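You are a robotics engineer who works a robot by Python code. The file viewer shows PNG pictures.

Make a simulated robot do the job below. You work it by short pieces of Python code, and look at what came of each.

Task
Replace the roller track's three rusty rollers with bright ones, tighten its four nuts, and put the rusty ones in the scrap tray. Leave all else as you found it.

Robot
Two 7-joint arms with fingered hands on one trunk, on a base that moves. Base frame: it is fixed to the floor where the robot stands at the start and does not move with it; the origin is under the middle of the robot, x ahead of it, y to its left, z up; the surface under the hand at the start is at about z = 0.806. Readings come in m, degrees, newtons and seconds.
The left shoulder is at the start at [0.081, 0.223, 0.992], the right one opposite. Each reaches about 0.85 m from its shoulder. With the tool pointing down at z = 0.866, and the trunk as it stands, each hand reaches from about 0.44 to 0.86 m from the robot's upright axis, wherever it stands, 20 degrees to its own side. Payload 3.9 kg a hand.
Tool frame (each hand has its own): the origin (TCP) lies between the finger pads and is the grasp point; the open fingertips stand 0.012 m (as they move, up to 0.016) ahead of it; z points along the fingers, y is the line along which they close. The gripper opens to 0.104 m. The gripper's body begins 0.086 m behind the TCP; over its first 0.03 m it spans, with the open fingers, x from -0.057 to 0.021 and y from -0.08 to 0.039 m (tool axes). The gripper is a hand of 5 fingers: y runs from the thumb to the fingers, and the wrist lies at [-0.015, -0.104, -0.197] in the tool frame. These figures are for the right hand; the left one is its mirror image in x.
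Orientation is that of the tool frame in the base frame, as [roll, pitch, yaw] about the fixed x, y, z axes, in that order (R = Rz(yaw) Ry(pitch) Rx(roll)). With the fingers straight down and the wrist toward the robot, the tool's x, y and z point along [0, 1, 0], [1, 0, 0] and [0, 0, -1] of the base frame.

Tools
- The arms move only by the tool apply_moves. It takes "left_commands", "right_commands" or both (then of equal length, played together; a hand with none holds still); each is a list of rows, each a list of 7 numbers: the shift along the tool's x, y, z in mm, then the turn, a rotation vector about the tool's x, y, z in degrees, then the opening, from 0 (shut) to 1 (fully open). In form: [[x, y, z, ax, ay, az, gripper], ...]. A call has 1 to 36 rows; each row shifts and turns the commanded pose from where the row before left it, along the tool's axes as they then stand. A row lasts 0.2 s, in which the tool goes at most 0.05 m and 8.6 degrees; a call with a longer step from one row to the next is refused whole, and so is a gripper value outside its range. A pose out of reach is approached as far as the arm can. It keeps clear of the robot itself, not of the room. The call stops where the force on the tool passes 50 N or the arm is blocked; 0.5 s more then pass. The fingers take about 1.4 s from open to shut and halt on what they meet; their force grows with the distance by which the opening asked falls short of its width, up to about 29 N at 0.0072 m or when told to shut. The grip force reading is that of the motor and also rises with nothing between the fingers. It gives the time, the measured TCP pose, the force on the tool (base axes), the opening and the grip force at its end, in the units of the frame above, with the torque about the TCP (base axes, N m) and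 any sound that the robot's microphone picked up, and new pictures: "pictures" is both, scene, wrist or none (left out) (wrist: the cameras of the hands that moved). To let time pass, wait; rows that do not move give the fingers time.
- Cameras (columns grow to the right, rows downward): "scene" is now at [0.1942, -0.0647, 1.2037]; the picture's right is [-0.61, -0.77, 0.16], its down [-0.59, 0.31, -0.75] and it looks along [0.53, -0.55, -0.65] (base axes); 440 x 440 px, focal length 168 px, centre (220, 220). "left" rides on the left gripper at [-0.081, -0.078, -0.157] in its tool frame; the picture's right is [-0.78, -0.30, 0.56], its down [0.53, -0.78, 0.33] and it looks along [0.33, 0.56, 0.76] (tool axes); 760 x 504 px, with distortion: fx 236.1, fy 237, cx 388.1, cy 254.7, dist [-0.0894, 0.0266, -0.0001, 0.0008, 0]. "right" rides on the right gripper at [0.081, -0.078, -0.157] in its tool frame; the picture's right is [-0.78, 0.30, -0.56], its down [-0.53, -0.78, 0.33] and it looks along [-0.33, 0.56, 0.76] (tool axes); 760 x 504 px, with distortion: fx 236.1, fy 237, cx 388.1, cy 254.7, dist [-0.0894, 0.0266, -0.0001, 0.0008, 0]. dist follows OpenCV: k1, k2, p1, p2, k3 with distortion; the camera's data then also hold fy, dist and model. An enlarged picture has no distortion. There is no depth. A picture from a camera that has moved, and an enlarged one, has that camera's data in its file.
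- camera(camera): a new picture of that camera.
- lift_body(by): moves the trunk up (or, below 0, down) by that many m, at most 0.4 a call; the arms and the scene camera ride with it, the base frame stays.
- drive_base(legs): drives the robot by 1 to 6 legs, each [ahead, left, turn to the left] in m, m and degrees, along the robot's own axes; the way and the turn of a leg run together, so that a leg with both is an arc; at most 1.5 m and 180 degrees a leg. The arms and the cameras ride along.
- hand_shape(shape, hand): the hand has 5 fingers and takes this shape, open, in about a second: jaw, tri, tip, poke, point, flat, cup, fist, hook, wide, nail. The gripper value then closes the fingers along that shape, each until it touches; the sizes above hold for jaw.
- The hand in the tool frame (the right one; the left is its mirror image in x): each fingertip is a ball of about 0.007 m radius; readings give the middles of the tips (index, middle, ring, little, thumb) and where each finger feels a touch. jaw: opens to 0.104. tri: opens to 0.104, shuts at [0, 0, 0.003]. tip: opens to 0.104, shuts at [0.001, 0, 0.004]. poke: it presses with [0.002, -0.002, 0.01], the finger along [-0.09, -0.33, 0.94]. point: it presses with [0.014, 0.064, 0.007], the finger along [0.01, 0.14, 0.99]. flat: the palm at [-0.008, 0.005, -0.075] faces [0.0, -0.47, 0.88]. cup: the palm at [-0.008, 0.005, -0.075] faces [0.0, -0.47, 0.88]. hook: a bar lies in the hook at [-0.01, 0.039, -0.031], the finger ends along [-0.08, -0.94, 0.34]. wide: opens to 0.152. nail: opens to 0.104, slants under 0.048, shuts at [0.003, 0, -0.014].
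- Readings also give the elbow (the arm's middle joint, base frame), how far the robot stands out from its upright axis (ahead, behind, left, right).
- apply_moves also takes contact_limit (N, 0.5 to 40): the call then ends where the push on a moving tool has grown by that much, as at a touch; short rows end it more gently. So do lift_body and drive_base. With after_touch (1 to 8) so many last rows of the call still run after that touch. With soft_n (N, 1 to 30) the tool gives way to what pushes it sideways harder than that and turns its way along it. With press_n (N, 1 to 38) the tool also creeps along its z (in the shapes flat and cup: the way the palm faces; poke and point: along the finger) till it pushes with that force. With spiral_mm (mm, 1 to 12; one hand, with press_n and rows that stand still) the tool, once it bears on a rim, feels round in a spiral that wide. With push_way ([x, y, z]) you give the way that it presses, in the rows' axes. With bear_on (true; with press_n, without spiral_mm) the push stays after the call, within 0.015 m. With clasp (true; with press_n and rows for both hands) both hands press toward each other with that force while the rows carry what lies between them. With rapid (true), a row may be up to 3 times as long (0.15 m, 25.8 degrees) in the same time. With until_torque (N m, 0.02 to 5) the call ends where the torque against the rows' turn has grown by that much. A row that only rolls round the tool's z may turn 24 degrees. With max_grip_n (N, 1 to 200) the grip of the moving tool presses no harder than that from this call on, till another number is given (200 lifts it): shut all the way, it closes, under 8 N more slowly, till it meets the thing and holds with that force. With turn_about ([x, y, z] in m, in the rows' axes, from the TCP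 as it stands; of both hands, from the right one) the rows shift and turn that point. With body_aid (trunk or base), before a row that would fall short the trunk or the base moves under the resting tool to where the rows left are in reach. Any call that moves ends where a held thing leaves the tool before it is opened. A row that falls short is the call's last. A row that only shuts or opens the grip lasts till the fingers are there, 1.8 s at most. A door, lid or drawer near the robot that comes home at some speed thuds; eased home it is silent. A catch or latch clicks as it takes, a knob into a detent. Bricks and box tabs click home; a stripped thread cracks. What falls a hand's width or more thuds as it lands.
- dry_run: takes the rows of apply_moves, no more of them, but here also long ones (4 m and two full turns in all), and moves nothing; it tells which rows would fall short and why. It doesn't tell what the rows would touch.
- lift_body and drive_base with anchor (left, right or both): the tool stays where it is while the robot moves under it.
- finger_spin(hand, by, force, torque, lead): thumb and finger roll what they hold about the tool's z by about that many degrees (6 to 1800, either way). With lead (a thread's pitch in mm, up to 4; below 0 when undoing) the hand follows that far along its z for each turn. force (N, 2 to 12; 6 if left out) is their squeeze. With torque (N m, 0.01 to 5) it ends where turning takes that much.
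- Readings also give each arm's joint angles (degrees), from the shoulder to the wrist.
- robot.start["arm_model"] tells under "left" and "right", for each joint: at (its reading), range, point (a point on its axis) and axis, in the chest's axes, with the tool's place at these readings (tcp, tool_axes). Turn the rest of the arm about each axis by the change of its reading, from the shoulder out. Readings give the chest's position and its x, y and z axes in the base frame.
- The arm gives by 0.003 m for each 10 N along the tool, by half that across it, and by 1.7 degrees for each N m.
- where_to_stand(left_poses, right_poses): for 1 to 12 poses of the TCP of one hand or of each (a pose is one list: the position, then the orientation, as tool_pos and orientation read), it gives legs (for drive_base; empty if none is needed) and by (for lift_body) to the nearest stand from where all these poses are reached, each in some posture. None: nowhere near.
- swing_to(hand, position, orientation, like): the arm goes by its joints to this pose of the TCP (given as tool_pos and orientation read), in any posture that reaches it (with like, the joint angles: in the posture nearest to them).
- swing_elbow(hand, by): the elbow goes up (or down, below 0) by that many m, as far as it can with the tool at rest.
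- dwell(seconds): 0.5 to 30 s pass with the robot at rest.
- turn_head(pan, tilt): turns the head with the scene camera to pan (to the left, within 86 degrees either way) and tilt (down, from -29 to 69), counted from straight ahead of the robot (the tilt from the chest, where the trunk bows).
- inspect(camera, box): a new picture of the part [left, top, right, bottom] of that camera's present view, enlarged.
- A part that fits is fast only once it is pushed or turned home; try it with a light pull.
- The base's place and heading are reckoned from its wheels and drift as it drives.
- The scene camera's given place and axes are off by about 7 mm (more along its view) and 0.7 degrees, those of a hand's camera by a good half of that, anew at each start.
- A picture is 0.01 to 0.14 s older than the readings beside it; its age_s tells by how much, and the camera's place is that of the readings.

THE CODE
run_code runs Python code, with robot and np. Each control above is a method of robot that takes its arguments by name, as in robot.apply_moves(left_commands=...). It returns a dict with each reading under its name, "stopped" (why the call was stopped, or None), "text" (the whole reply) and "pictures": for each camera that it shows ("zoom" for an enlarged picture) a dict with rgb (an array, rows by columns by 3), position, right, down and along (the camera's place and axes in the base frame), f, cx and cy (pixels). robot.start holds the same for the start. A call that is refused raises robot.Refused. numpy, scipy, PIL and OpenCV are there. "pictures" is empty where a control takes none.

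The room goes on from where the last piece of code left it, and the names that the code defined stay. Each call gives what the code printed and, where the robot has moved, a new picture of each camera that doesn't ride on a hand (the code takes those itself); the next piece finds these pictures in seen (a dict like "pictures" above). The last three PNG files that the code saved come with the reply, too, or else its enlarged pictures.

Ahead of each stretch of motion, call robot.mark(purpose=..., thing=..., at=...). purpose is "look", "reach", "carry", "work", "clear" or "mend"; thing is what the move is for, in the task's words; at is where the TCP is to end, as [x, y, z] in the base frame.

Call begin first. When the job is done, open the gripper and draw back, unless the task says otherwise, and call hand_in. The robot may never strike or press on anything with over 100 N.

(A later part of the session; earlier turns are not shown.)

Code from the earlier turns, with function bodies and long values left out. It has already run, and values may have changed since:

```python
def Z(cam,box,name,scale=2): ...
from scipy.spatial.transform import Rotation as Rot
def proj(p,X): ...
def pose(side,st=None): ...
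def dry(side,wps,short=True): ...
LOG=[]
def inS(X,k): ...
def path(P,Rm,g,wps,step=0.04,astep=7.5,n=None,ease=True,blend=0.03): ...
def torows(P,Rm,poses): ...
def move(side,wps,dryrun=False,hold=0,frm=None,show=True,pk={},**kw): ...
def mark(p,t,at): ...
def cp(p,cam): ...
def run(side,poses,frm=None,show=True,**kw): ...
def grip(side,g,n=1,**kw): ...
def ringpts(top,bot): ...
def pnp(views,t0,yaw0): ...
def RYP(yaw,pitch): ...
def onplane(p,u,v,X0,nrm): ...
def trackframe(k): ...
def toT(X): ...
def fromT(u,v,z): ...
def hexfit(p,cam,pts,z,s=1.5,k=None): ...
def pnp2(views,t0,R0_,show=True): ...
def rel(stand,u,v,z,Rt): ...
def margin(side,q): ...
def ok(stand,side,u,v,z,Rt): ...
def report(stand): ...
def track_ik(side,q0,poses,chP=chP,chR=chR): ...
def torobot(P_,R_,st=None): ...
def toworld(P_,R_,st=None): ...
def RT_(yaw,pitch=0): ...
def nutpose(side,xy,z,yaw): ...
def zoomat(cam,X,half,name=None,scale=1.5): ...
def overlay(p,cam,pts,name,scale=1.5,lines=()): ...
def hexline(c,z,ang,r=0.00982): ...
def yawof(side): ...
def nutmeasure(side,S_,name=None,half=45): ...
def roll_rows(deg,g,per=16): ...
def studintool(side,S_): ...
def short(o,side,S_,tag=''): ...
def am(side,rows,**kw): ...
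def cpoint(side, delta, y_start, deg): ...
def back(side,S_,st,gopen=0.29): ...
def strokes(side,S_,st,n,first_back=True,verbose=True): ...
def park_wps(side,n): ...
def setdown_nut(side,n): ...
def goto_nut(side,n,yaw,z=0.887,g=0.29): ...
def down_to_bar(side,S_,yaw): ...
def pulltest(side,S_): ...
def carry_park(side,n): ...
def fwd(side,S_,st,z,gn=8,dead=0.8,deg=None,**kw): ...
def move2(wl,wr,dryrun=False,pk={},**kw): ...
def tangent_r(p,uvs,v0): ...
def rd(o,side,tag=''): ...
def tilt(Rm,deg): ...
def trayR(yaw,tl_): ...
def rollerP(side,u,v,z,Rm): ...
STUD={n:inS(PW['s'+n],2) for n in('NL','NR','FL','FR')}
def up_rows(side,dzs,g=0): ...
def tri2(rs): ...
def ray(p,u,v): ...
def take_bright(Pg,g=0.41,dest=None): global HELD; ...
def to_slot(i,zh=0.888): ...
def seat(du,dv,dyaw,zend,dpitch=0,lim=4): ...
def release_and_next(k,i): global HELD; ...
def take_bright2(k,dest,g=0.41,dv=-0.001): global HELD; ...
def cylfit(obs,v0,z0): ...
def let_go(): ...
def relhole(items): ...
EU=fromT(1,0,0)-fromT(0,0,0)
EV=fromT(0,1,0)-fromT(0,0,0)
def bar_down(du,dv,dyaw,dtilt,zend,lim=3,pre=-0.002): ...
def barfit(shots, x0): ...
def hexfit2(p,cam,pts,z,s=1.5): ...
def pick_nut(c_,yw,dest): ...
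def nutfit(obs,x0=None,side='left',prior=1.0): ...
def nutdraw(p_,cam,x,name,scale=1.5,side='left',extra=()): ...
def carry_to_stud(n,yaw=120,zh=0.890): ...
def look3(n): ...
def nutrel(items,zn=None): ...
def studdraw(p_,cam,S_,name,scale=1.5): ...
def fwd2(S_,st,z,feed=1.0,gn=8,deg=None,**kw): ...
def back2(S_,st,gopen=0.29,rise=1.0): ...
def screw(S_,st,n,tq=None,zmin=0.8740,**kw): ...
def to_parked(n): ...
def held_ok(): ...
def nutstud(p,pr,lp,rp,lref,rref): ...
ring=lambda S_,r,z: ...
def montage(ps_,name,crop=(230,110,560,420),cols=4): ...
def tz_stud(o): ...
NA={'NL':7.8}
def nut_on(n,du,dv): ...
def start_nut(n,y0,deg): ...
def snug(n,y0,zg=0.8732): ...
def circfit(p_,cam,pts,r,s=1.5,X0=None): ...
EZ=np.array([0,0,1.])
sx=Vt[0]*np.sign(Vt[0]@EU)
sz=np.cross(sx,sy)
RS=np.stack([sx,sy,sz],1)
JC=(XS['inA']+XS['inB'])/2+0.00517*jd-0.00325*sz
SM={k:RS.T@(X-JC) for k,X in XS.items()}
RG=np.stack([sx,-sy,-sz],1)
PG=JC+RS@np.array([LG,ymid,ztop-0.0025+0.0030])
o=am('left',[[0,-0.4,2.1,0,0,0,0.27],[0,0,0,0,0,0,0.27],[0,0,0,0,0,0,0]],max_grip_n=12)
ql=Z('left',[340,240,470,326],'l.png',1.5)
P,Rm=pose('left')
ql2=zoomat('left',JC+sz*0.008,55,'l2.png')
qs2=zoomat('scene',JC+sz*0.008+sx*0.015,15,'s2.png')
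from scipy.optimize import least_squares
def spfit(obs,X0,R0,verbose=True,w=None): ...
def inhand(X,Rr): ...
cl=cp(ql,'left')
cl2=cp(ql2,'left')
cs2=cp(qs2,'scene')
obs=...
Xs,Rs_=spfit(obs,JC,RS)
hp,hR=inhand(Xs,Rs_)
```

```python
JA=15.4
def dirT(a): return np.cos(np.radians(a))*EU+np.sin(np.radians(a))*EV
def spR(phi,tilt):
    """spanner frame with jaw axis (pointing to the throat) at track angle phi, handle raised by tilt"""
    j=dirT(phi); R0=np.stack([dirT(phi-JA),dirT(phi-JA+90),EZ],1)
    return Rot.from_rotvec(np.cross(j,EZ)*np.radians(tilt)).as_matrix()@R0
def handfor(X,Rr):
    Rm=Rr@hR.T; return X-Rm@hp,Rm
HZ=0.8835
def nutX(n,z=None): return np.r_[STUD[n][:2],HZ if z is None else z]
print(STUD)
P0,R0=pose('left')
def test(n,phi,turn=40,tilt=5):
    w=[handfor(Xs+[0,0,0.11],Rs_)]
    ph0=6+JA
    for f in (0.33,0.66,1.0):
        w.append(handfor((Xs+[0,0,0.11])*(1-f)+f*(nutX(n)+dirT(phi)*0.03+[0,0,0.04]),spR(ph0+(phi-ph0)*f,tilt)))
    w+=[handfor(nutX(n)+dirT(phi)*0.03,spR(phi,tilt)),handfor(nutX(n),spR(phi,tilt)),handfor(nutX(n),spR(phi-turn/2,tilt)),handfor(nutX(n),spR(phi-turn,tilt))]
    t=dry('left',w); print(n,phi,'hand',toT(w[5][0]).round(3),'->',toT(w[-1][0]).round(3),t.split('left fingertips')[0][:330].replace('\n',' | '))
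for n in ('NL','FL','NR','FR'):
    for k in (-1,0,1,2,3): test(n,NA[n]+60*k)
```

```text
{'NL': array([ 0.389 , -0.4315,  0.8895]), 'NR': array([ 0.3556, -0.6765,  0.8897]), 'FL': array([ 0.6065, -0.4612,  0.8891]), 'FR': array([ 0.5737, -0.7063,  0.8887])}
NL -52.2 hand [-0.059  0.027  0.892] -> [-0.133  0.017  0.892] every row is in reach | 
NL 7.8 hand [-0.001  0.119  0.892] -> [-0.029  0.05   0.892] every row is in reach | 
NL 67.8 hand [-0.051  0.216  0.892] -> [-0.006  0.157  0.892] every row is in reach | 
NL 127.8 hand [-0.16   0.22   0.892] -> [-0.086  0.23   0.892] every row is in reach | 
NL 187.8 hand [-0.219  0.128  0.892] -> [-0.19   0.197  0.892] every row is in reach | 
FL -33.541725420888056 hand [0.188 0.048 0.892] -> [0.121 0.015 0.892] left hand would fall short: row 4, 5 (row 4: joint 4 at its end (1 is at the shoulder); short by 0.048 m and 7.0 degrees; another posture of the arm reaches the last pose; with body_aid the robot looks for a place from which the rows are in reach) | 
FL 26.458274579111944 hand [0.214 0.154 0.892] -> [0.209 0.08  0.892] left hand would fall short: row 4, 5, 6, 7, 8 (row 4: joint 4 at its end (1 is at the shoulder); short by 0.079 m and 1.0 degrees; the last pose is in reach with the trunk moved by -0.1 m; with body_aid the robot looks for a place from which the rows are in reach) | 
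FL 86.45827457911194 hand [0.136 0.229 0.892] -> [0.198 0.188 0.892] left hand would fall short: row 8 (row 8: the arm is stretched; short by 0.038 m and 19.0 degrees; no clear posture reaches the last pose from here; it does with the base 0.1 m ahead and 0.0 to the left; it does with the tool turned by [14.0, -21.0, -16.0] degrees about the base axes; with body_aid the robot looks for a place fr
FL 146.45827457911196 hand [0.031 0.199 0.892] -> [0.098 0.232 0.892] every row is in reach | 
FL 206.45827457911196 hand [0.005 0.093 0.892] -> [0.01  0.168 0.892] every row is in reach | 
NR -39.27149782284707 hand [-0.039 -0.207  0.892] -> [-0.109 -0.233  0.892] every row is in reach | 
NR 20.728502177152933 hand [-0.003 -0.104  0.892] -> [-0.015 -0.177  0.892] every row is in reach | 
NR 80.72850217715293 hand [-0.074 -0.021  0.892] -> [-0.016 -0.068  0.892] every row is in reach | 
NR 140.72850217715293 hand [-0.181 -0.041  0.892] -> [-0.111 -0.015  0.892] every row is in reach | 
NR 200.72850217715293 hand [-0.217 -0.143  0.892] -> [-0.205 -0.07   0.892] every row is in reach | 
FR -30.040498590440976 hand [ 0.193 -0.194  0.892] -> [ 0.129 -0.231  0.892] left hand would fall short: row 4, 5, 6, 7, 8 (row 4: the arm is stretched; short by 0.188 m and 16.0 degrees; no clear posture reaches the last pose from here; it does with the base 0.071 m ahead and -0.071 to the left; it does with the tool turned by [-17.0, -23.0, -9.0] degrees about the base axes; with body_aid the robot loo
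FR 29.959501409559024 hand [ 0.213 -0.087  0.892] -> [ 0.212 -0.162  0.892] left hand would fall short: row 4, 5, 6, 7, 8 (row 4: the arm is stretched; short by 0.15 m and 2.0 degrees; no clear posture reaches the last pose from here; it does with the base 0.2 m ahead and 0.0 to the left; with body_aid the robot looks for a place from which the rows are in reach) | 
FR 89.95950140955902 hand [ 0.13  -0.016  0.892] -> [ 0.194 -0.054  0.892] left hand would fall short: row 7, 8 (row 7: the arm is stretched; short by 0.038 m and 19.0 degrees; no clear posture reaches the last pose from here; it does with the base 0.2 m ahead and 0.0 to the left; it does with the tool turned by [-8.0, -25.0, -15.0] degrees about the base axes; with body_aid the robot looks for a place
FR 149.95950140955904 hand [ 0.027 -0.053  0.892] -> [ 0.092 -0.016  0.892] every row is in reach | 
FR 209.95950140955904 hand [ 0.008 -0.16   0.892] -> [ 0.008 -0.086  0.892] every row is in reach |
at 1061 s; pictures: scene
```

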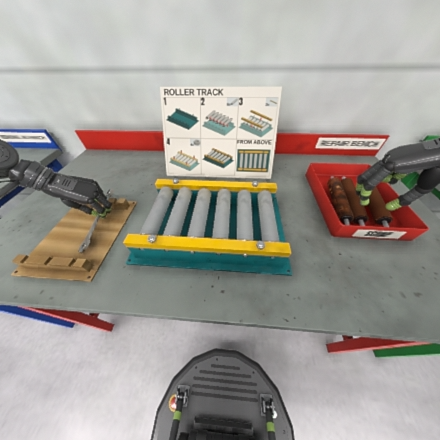

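```python
mark('carry','spanner',handfor(nutX('NL')+dirT(127.8)*0.03,spR(127.8,5))[0])
Rlev=spR(6+JA,8)
w=handfor(Xs+[0,0,0.03],Rot.from_rotvec(0.3*Rot.from_matrix(Rlev@Rs_.T).as_rotvec()).as_matrix()@Rs_)
P,Rm=pose('left')
o=move('left',[(P+[0,0,0.008],Rm,0),(w[0],w[1],0)],pk=dict(step=0.008,astep=3),show=False); rd(o,'left')
ql=Z('left',[340,240,470,326],'l.png',1.5); HB=[460,205,590,291]
qh=Z('left',HB,'h.png',1.5)
```

```text
t 1062.5 T [0.0023 0.349  0.8624] rpy [-170.0, -10.4, -0.3] F [0.0, 0.2, -2.1] Tq [0.03, -0.04, 0.0] w 0.0029 gf 11.9 
    tips [[-7.4, 5.9, 2.1], [8.4, 3.5, 2.3], [-0.3, -3.6, 1.8]] touch [[-0.0068, 0.0031, -0.0019], None, None, None, [-0.0006, 0.0009, -0.0012]]  {}
at 1063 s; pictures: scene, l.png, h.png
```

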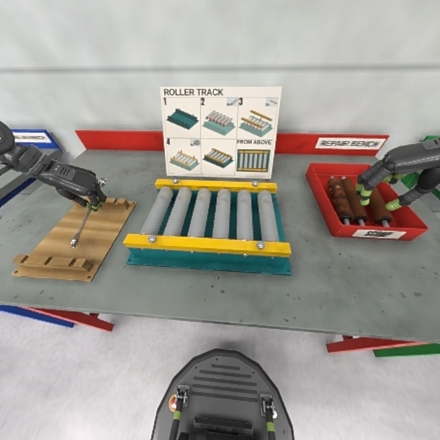

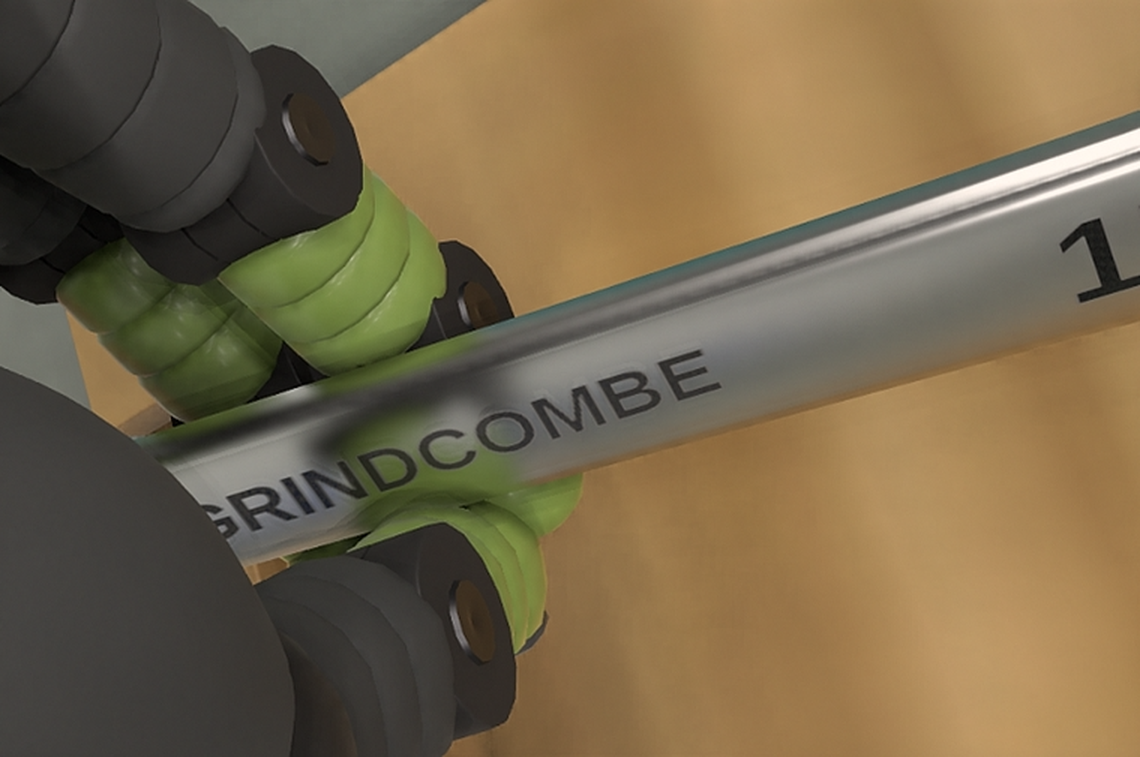

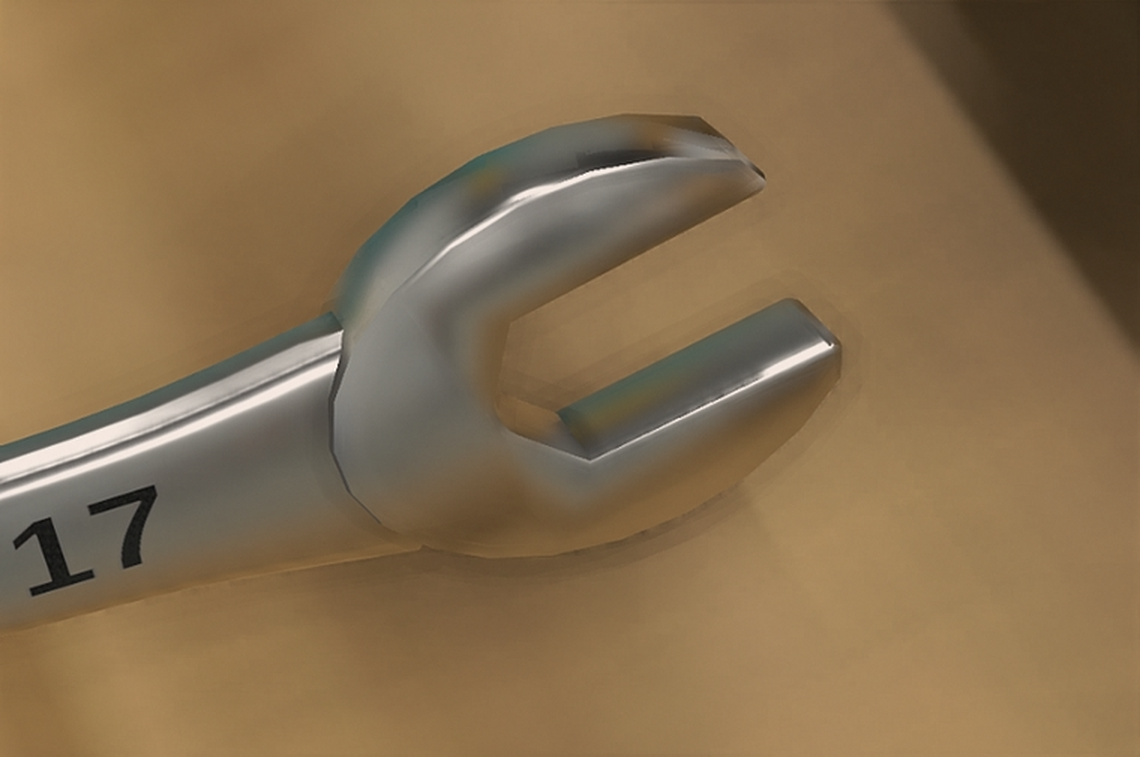

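```python
qs2=zoomat('scene',JC+sz*0.012+sx*0.015,15,'s2.png')
qr=zoomat('right',pose('left')[0]+sx*0.03,32,'r.png')
cl=cp(ql,'left'); ch=cp(qh,'left')
obs=[(cl,1.5,'O',(502,432)),(cl,1.5,'Etop',(703,349)),(cl,1.5,'Ebot',(722,386)),(cl,1.5,'1top',(1095,220)),
     (ch,1.5,'7cor',(157,486)),(ch,1.5,'7bot',(133,566)),(ch,1.5,'tipA',(765,184)),(ch,1.5,'inA',(510,323)),(ch,1.5,'inB',(591,459)),(ch,1.5,'tipB',(835,343))]
Xs2,Rs2=spfit(obs,Xs,Rot.from_rotvec(-sx*0.5).as_matrix()@Rs_); hp2,hR2=inhand(Xs2,Rs2)
print('JC',toT(Xs2),'in hand',hp2*1000); print(hR2.round(3)); print('roll',np.degrees(np.arctan2(hR2[2,1],-hR2[1,1])))
print('shank centre at grip',(hp2+hR2@np.array([0.107,0.0025,0]))*1000,'ring',toT(Xs2+Rs2@np.array([0.187,0.0025,0])),'world roll',np.degrees(np.arcsin(Rs2[2,1])))
```

```text
res mm [ 0.35  0.18 -0.28 -0.22 -0.15  0.18 -0.14 -0.09  0.06 -0.22  0.11  0.05  0.01  0.05  0.08  0.01 -0.08 -0.15  0.02  0.17]
JC [-0.1034  0.3494  0.8374] in hand [-107.6083  -12.9504    8.0287]
[[ 0.962  0.263  0.079]
 [ 0.172 -0.354 -0.919]
 [-0.214  0.898 -0.385]]
roll 68.48799053372048
shank centre at grip [ -4.055    4.5671 -12.5893] ring [0.0718 0.3346 0.9012] world roll -49.60913535030418
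at 1063 s; pictures: s2.png, r.png
```

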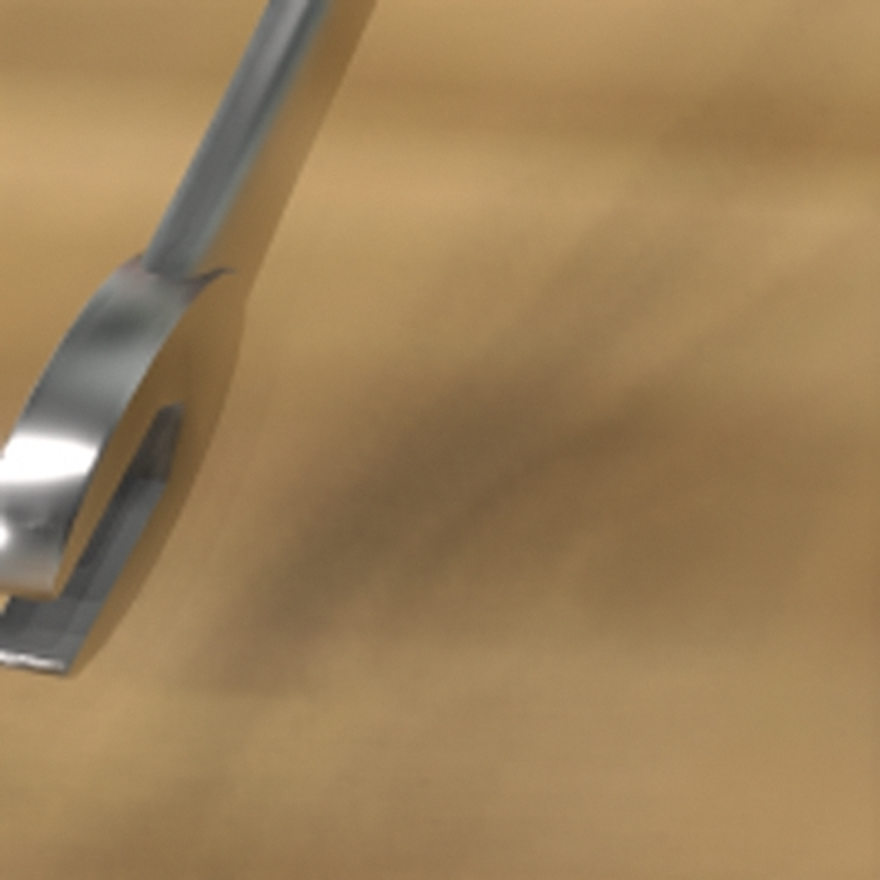

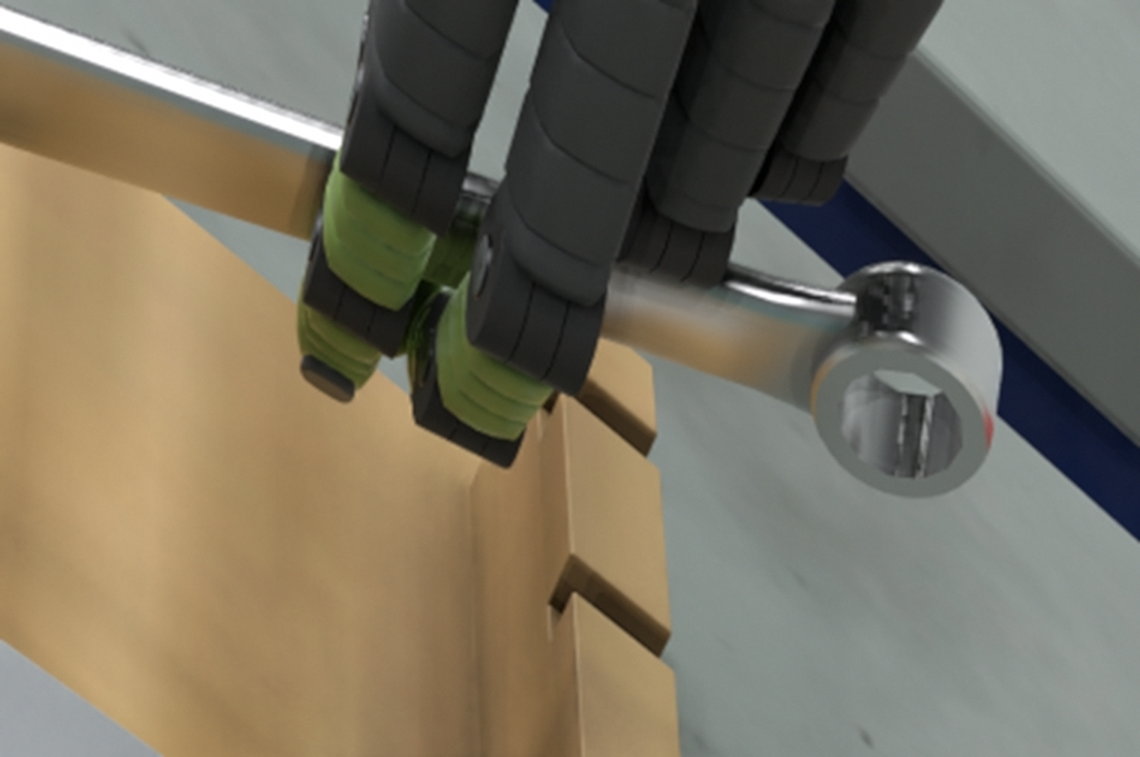

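```python
def spRR(yaw,slope,roll):
    x=dirT(yaw)*np.cos(np.radians(slope))+EZ*np.sin(np.radians(slope)); y=dirT(yaw+90); R0=np.stack([x,y,np.cross(x,y)],1)
    return Rot.from_rotvec(x*np.radians(roll)).as_matrix()@R0
hp,hR=hp2,hR2
Rt=spRR(4,9.6,-32); Xt=fromT(-0.101,0.332,0.8185)
w1=handfor(Xt+[0,0,0.008],Rt); w2=handfor(Xt,Rt); print(toT(w2[0]),Rot.from_matrix(w2[1]).as_euler('xyz',degrees=True))
P,Rm=pose('left'); poses=path(P,Rm,0,[(w1[0],w1[1],0),(w2[0],w2[1],0)],step=0.006,astep=3,blend=0.004)
txt=robot.dry_run(left_commands=torows(P,Rm,poses))['text']; print(len(poses),txt[:300])
if txt.startswith('every row is in reach'):
    mark('mend','spanner',w2[0])
    o=run('left',poses,contact_limit=5,show=False); rd(o,'left')
    ql=Z('left',[340,200,600,372],'l.png',1.5)
    qs=zoomat('scene',fromT(-0.02,0.34,0.83),40,'s.png')
    qr=zoomat('right',pose('left')[0]+sx*0.03,32,'r.png')
```

```text
[0.0052 0.3533 0.8275] [-146.123    -5.1047   11.666 ]
13 every row is in reach
left fingertips at the last pose, as now bent (base frame): [[0.527, -0.224, 0.821], [0.544, -0.22, 0.824], [0.56, -0.249, 0.886], [0.572, -0.247, 0.892], [0.534, -0.217, 0.828]]
 t 1065.7 T [0.0056 0.3524 0.8271] rpy [-145.8, -5.3, 11.5] F [0.9, 0.4, -0.3] Tq [0.03, -0.05, 0.01] w 0.0017 gf 12.3 
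    tips [[-8.2, 5.0, 4.0], [9.2, 2.9, 2.6], [-0.8, -2.5, 0.6]] touch [[-0.0071, 0.0034, -0.0019], None, None, None, [0.0, 0.0013, -0.0019]]  {}
at 1066 s; pictures: scene, l.png, s.png, r.png
```

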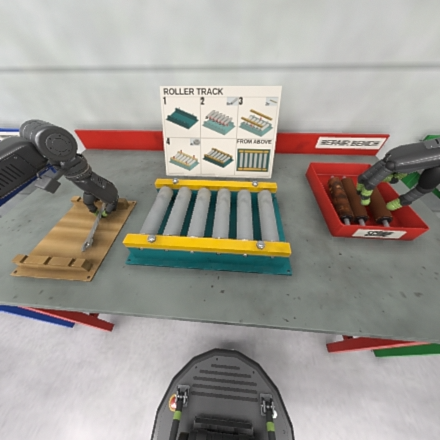

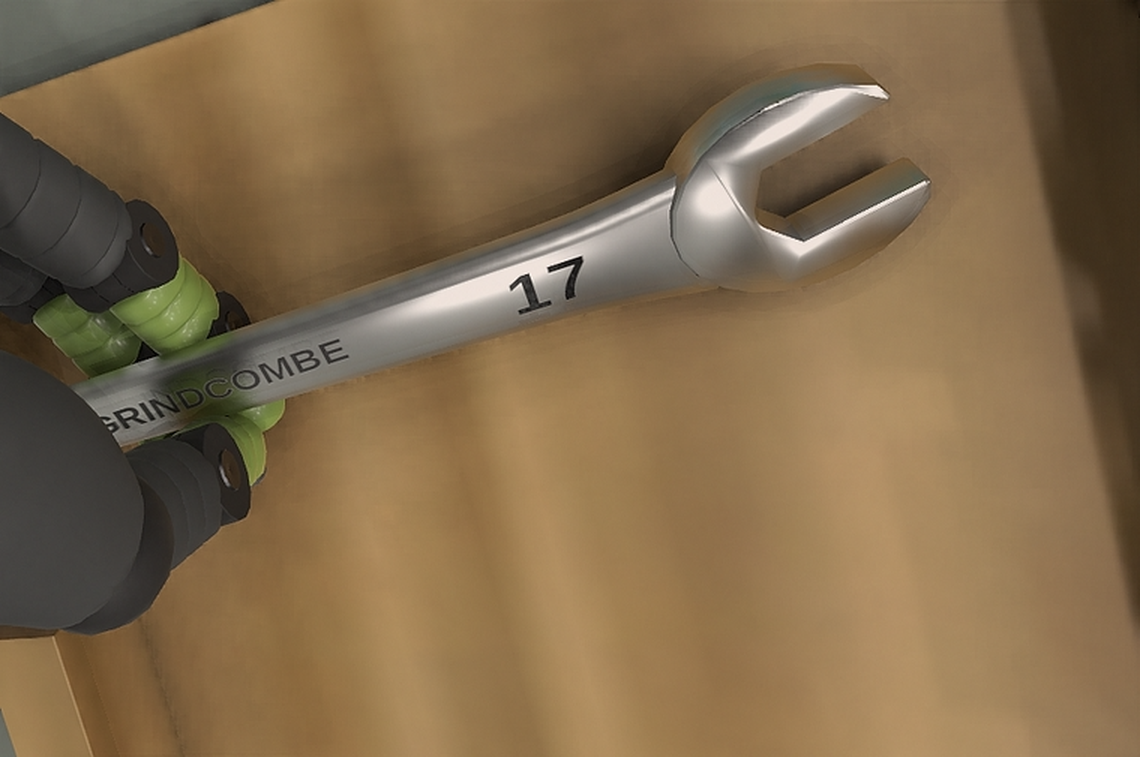

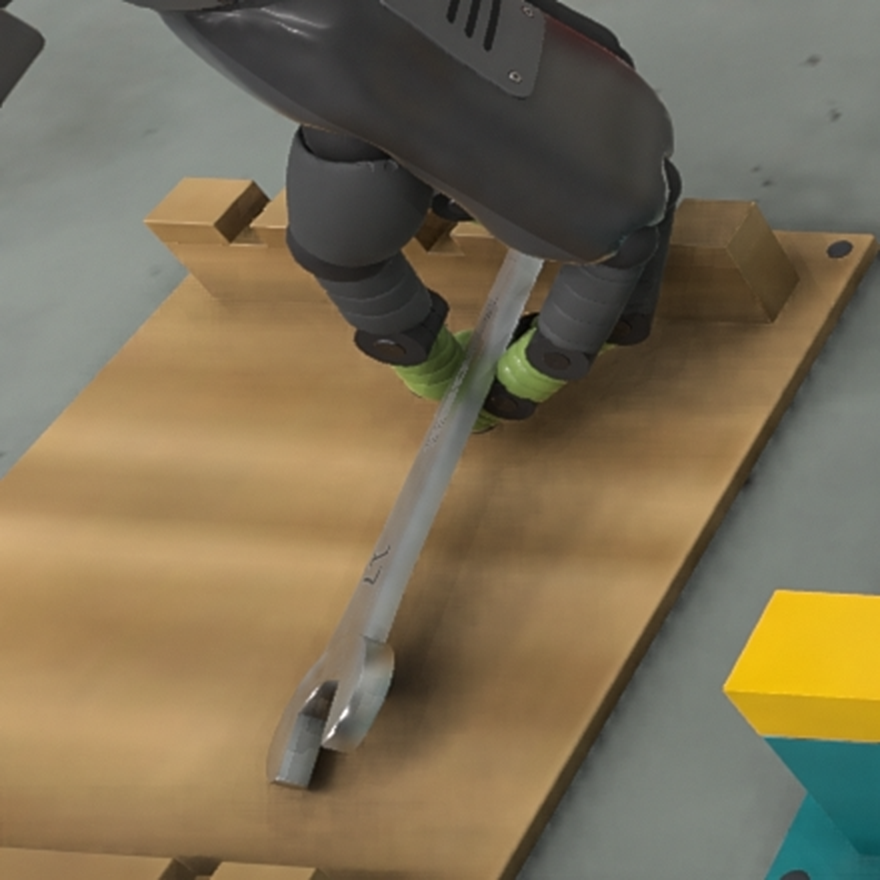

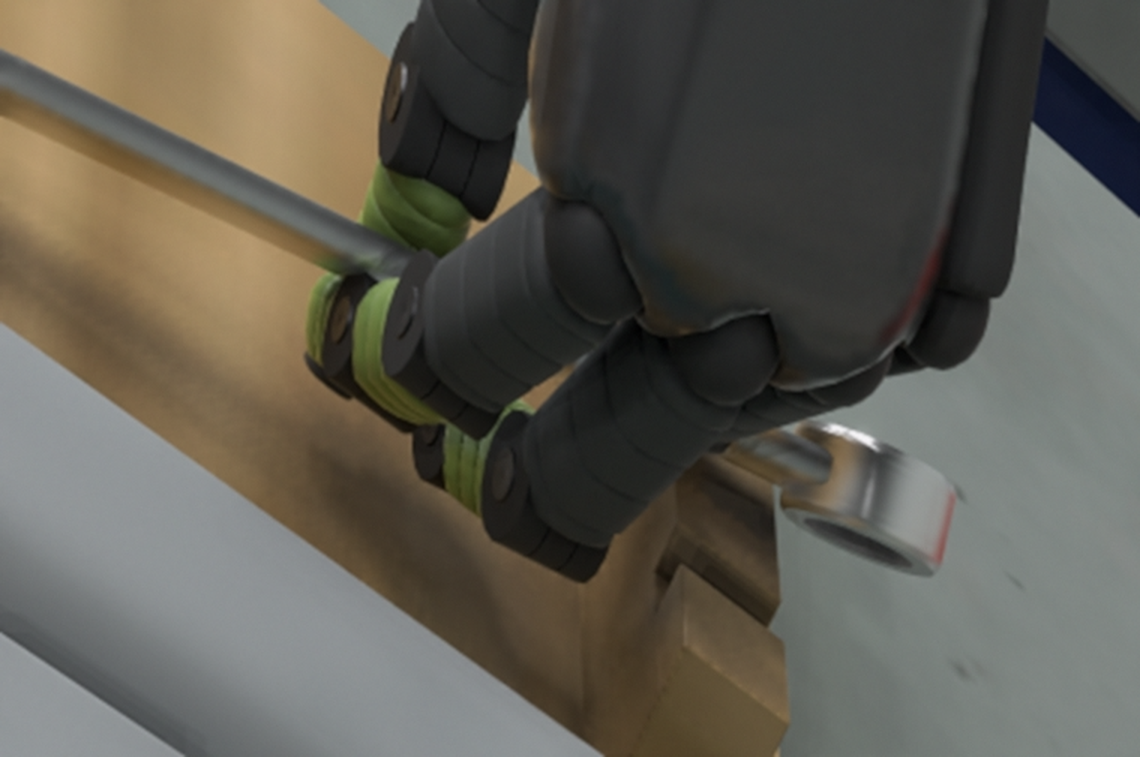

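```python
P,Rm=pose('left')
def slerp(Ra,Rb,f): return Rot.from_rotvec(f*Rot.from_matrix(Rb@Ra.T).as_rotvec()).as_matrix()@Ra
wps=[(fromT(0.005,0.3515,0.828),slerp(Rm,RG,0.15),0.13),(fromT(0.005,0.349,0.828),slerp(Rm,RG,0.38),0.28),(fromT(0.004,0.344,0.831),slerp(Rm,RG,0.75),0.38),(fromT(0.003,0.343,0.8355),RG,0.38)]
poses=path(P,Rm,0,wps,n=12,blend=0.002); poses+=[poses[-1]]*2
o=run('left',poses,show=False); rd(o,'left')
ql=Z('left',[340,240,470,326],'l.png',1.5); qh=Z('left',HB,'h.png',1.5)
qs=zoomat('scene',fromT(-0.055,0.336,0.822),24,'s.png')
```

```text
t 1068.6 T [0.002  0.3437 0.8355] rpy [-179.8, -10.3, -1.7] F [0.15, -0.16, -0.13] Tq [-0.02, -0.01, 0.01] w 0.0396 gf 0.1 
    tips [[-7.9, 26.4, 3.9], [8.6, 26.0, 3.2], [-0.4, -27.2, 2.7]] touch None  {}
at 1069 s; pictures: scene, l.png, h.png, s.png
```

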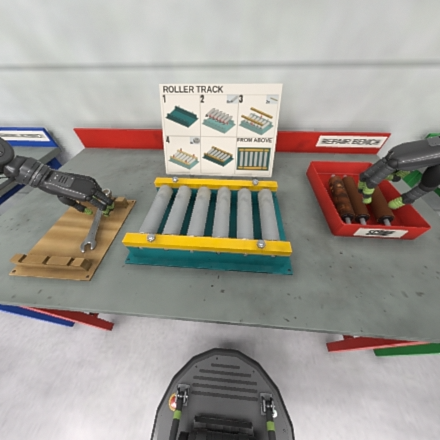

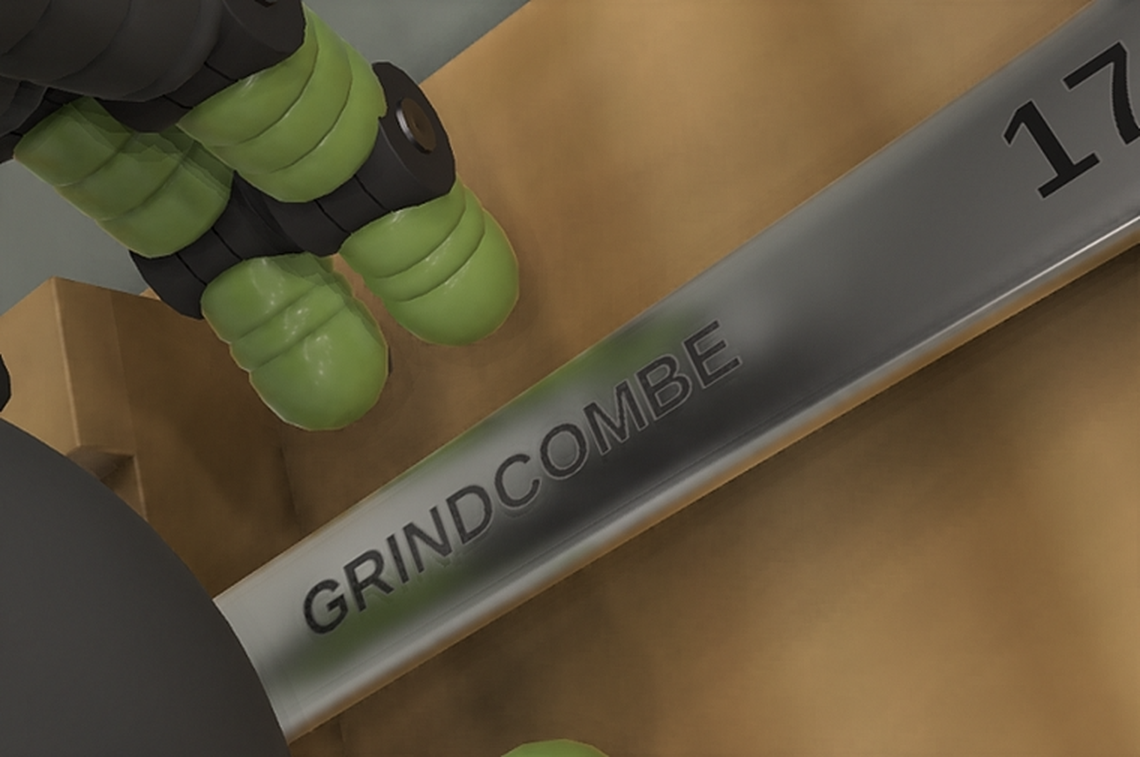

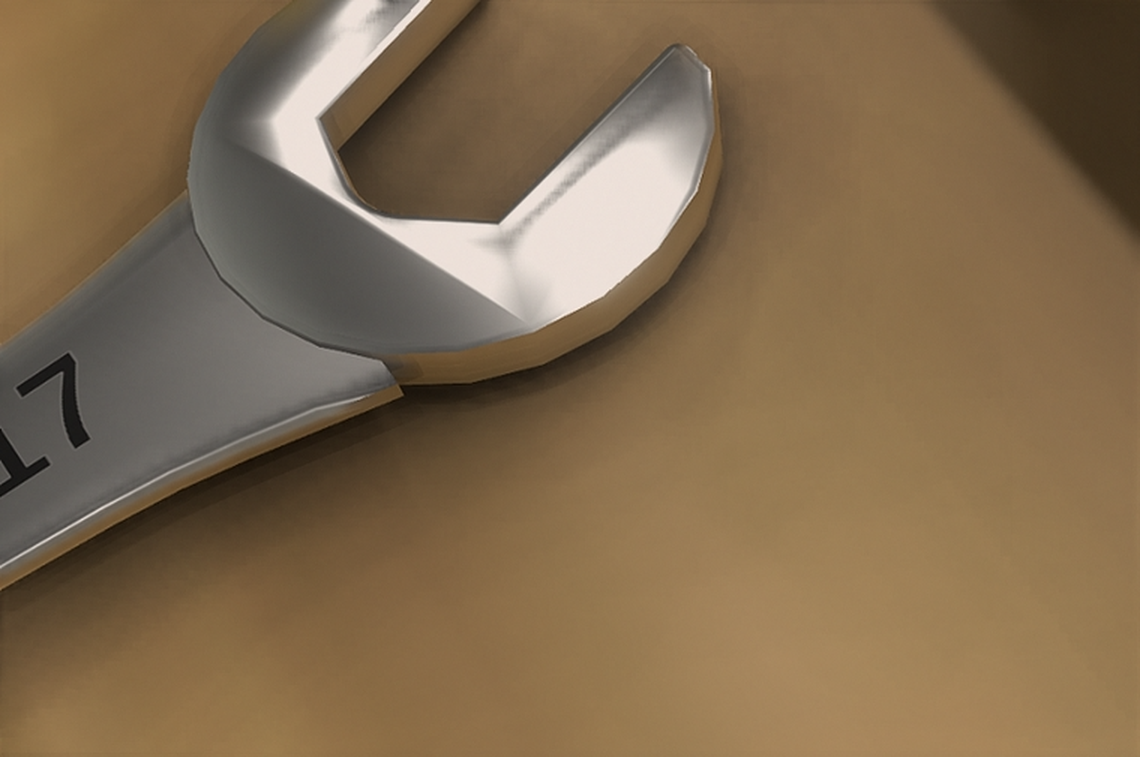

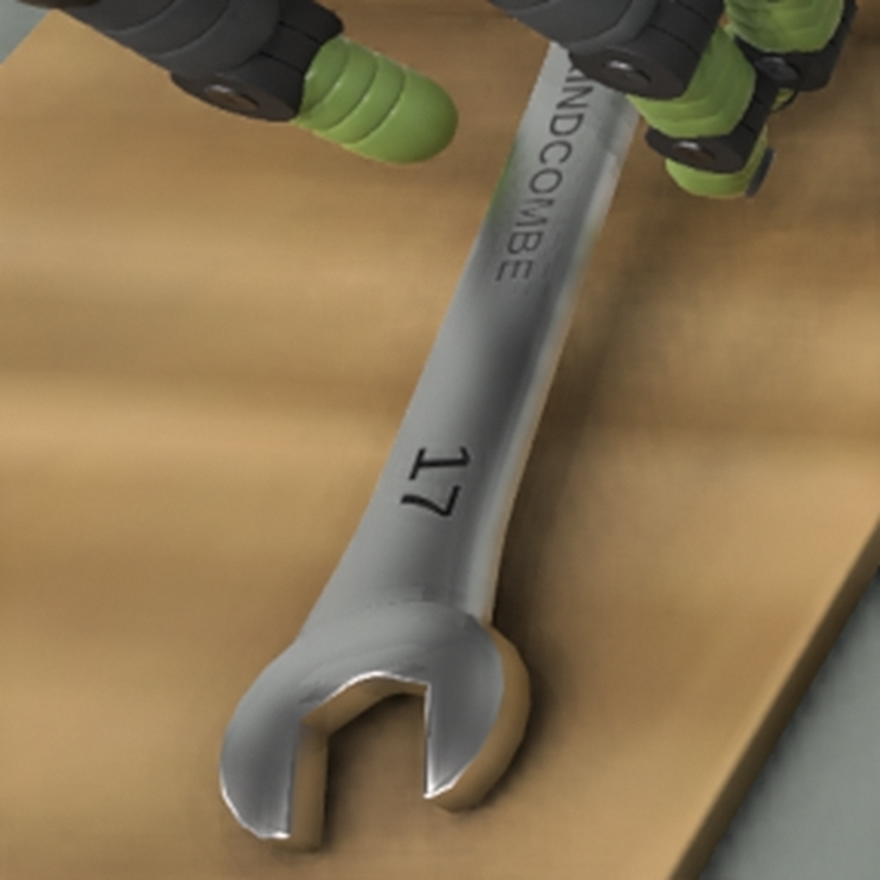

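```python
cl=cp(ql,'left'); ch=cp(qh,'left'); cs=cp(qs,'scene')
obs=[(cl,1.5,'G',(326,606)),(cl,1.5,'O',(563,451)),(cl,1.5,'Etop',(719,320)),(cl,1.5,'Ebot',(742,366)),(cl,1.5,'1top',(1024,106)),(cl,1.5,'7cor',(1122,42)),
     (ch,1.5,'7cor',(71,353)),(ch,1.5,'7bot',(82,444)),(ch,1.5,'inA',(320,119)),(ch,1.5,'inB',(499,222)),(ch,1.5,'tipB',(675,44)),
     (cs,2,'O',(548,185)),(cs,2,'Etop',(531,283)),(cs,2,'Ebot',(497,282)),(cs,2,'7cor',(450,518)),(cs,2,'tipA',(425,798)),(cs,2,'inA',(428,686)),(cs,2,'inB',(304,723)),(cs,2,'tipB',(289,837))]
Xs,Rs_=spfit(obs,JC,RS); hp,hR=inhand(Xs,Rs_)
print('JC',toT(Xs),'in hand',hp*1000); print(hR.round(3)); print('roll',np.degrees(np.arctan2(hR[2,1],-hR[1,1])))
print('shank mid at grip',(hp+hR@np.array([0.107,0.0025,0.0]))*1000)
Xl,Rl=spfit(obs[:11],JC,RS); a,b=inhand(Xl,Rl); print('left cam only',(a+b@np.array([0.107,0.0025,0.0]))*1000)
# mean of tip readings in tri, free
T=np.array([np.array(e['left_fingertips'])[[0,1,4]] for e in LOG if e.get('left_shape')=='tri' and 0.02<e['left_grip_width']<0.045 and e['left_grip_force']<1])
Tu=np.unique(T.reshape(len(T),-1),axis=0).reshape(-1,3,3); print(len(Tu),(Tu.mean(0)*1000).round(1),(Tu.std(0)*1000).round(1))
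qf=Z('left',[355,255,415,295],'f.png',1.5); qt=Z('left',[370,310,430,350],'t.png',1.5); qs3=zoomat('scene',pose('left')[0],12,'s.png')
```

```text
res mm [ 0.06 -0.    0.09 -0.16 -0.13 -0.02 -0.25 -0.08  0.03 -0.01 -0.16  0.02 -0.18 -0.02 -0.07  0.08 -0.59 -0.04 -0.55  0.07 -0.3   0.4  -0.26 -0.04
 -0.11  0.16  0.08  0.55  0.07  0.56 -0.02  0.17 -0.19  0.01 -0.45  0.16  0.05  0.18]
JC [-0.1022  0.3256  0.81  ] in hand [-108.4507    6.9871    6.1972]
[[ 1.    -0.025 -0.001]
 [-0.025 -1.    -0.002]
 [-0.001  0.002 -1.   ]]
roll 0.11589728965687679
shank mid at grip [-1.545   1.8487  6.0995]
res mm [ 0.02  0.08  0.1  -0.1  -0.05  0.05 -0.23 -0.03  0.21  0.    0.05  0.02  0.04 -0.02  0.06  0.04 -0.23 -0.07 -0.2  -0.12  0.21  0.15]
left cam only [-1.732   1.4965  5.665 ]
16 [[ -8.8  26.2   4. ]
 [  8.9  26.4   3.9]
 [  0.1 -27.    2.9]] [[0.6 3.1 0.4]
 [0.4 2.9 0.6]
 [0.4 2.7 0.4]]
at 1069 s; pictures: f.png, t.png, s.png
```

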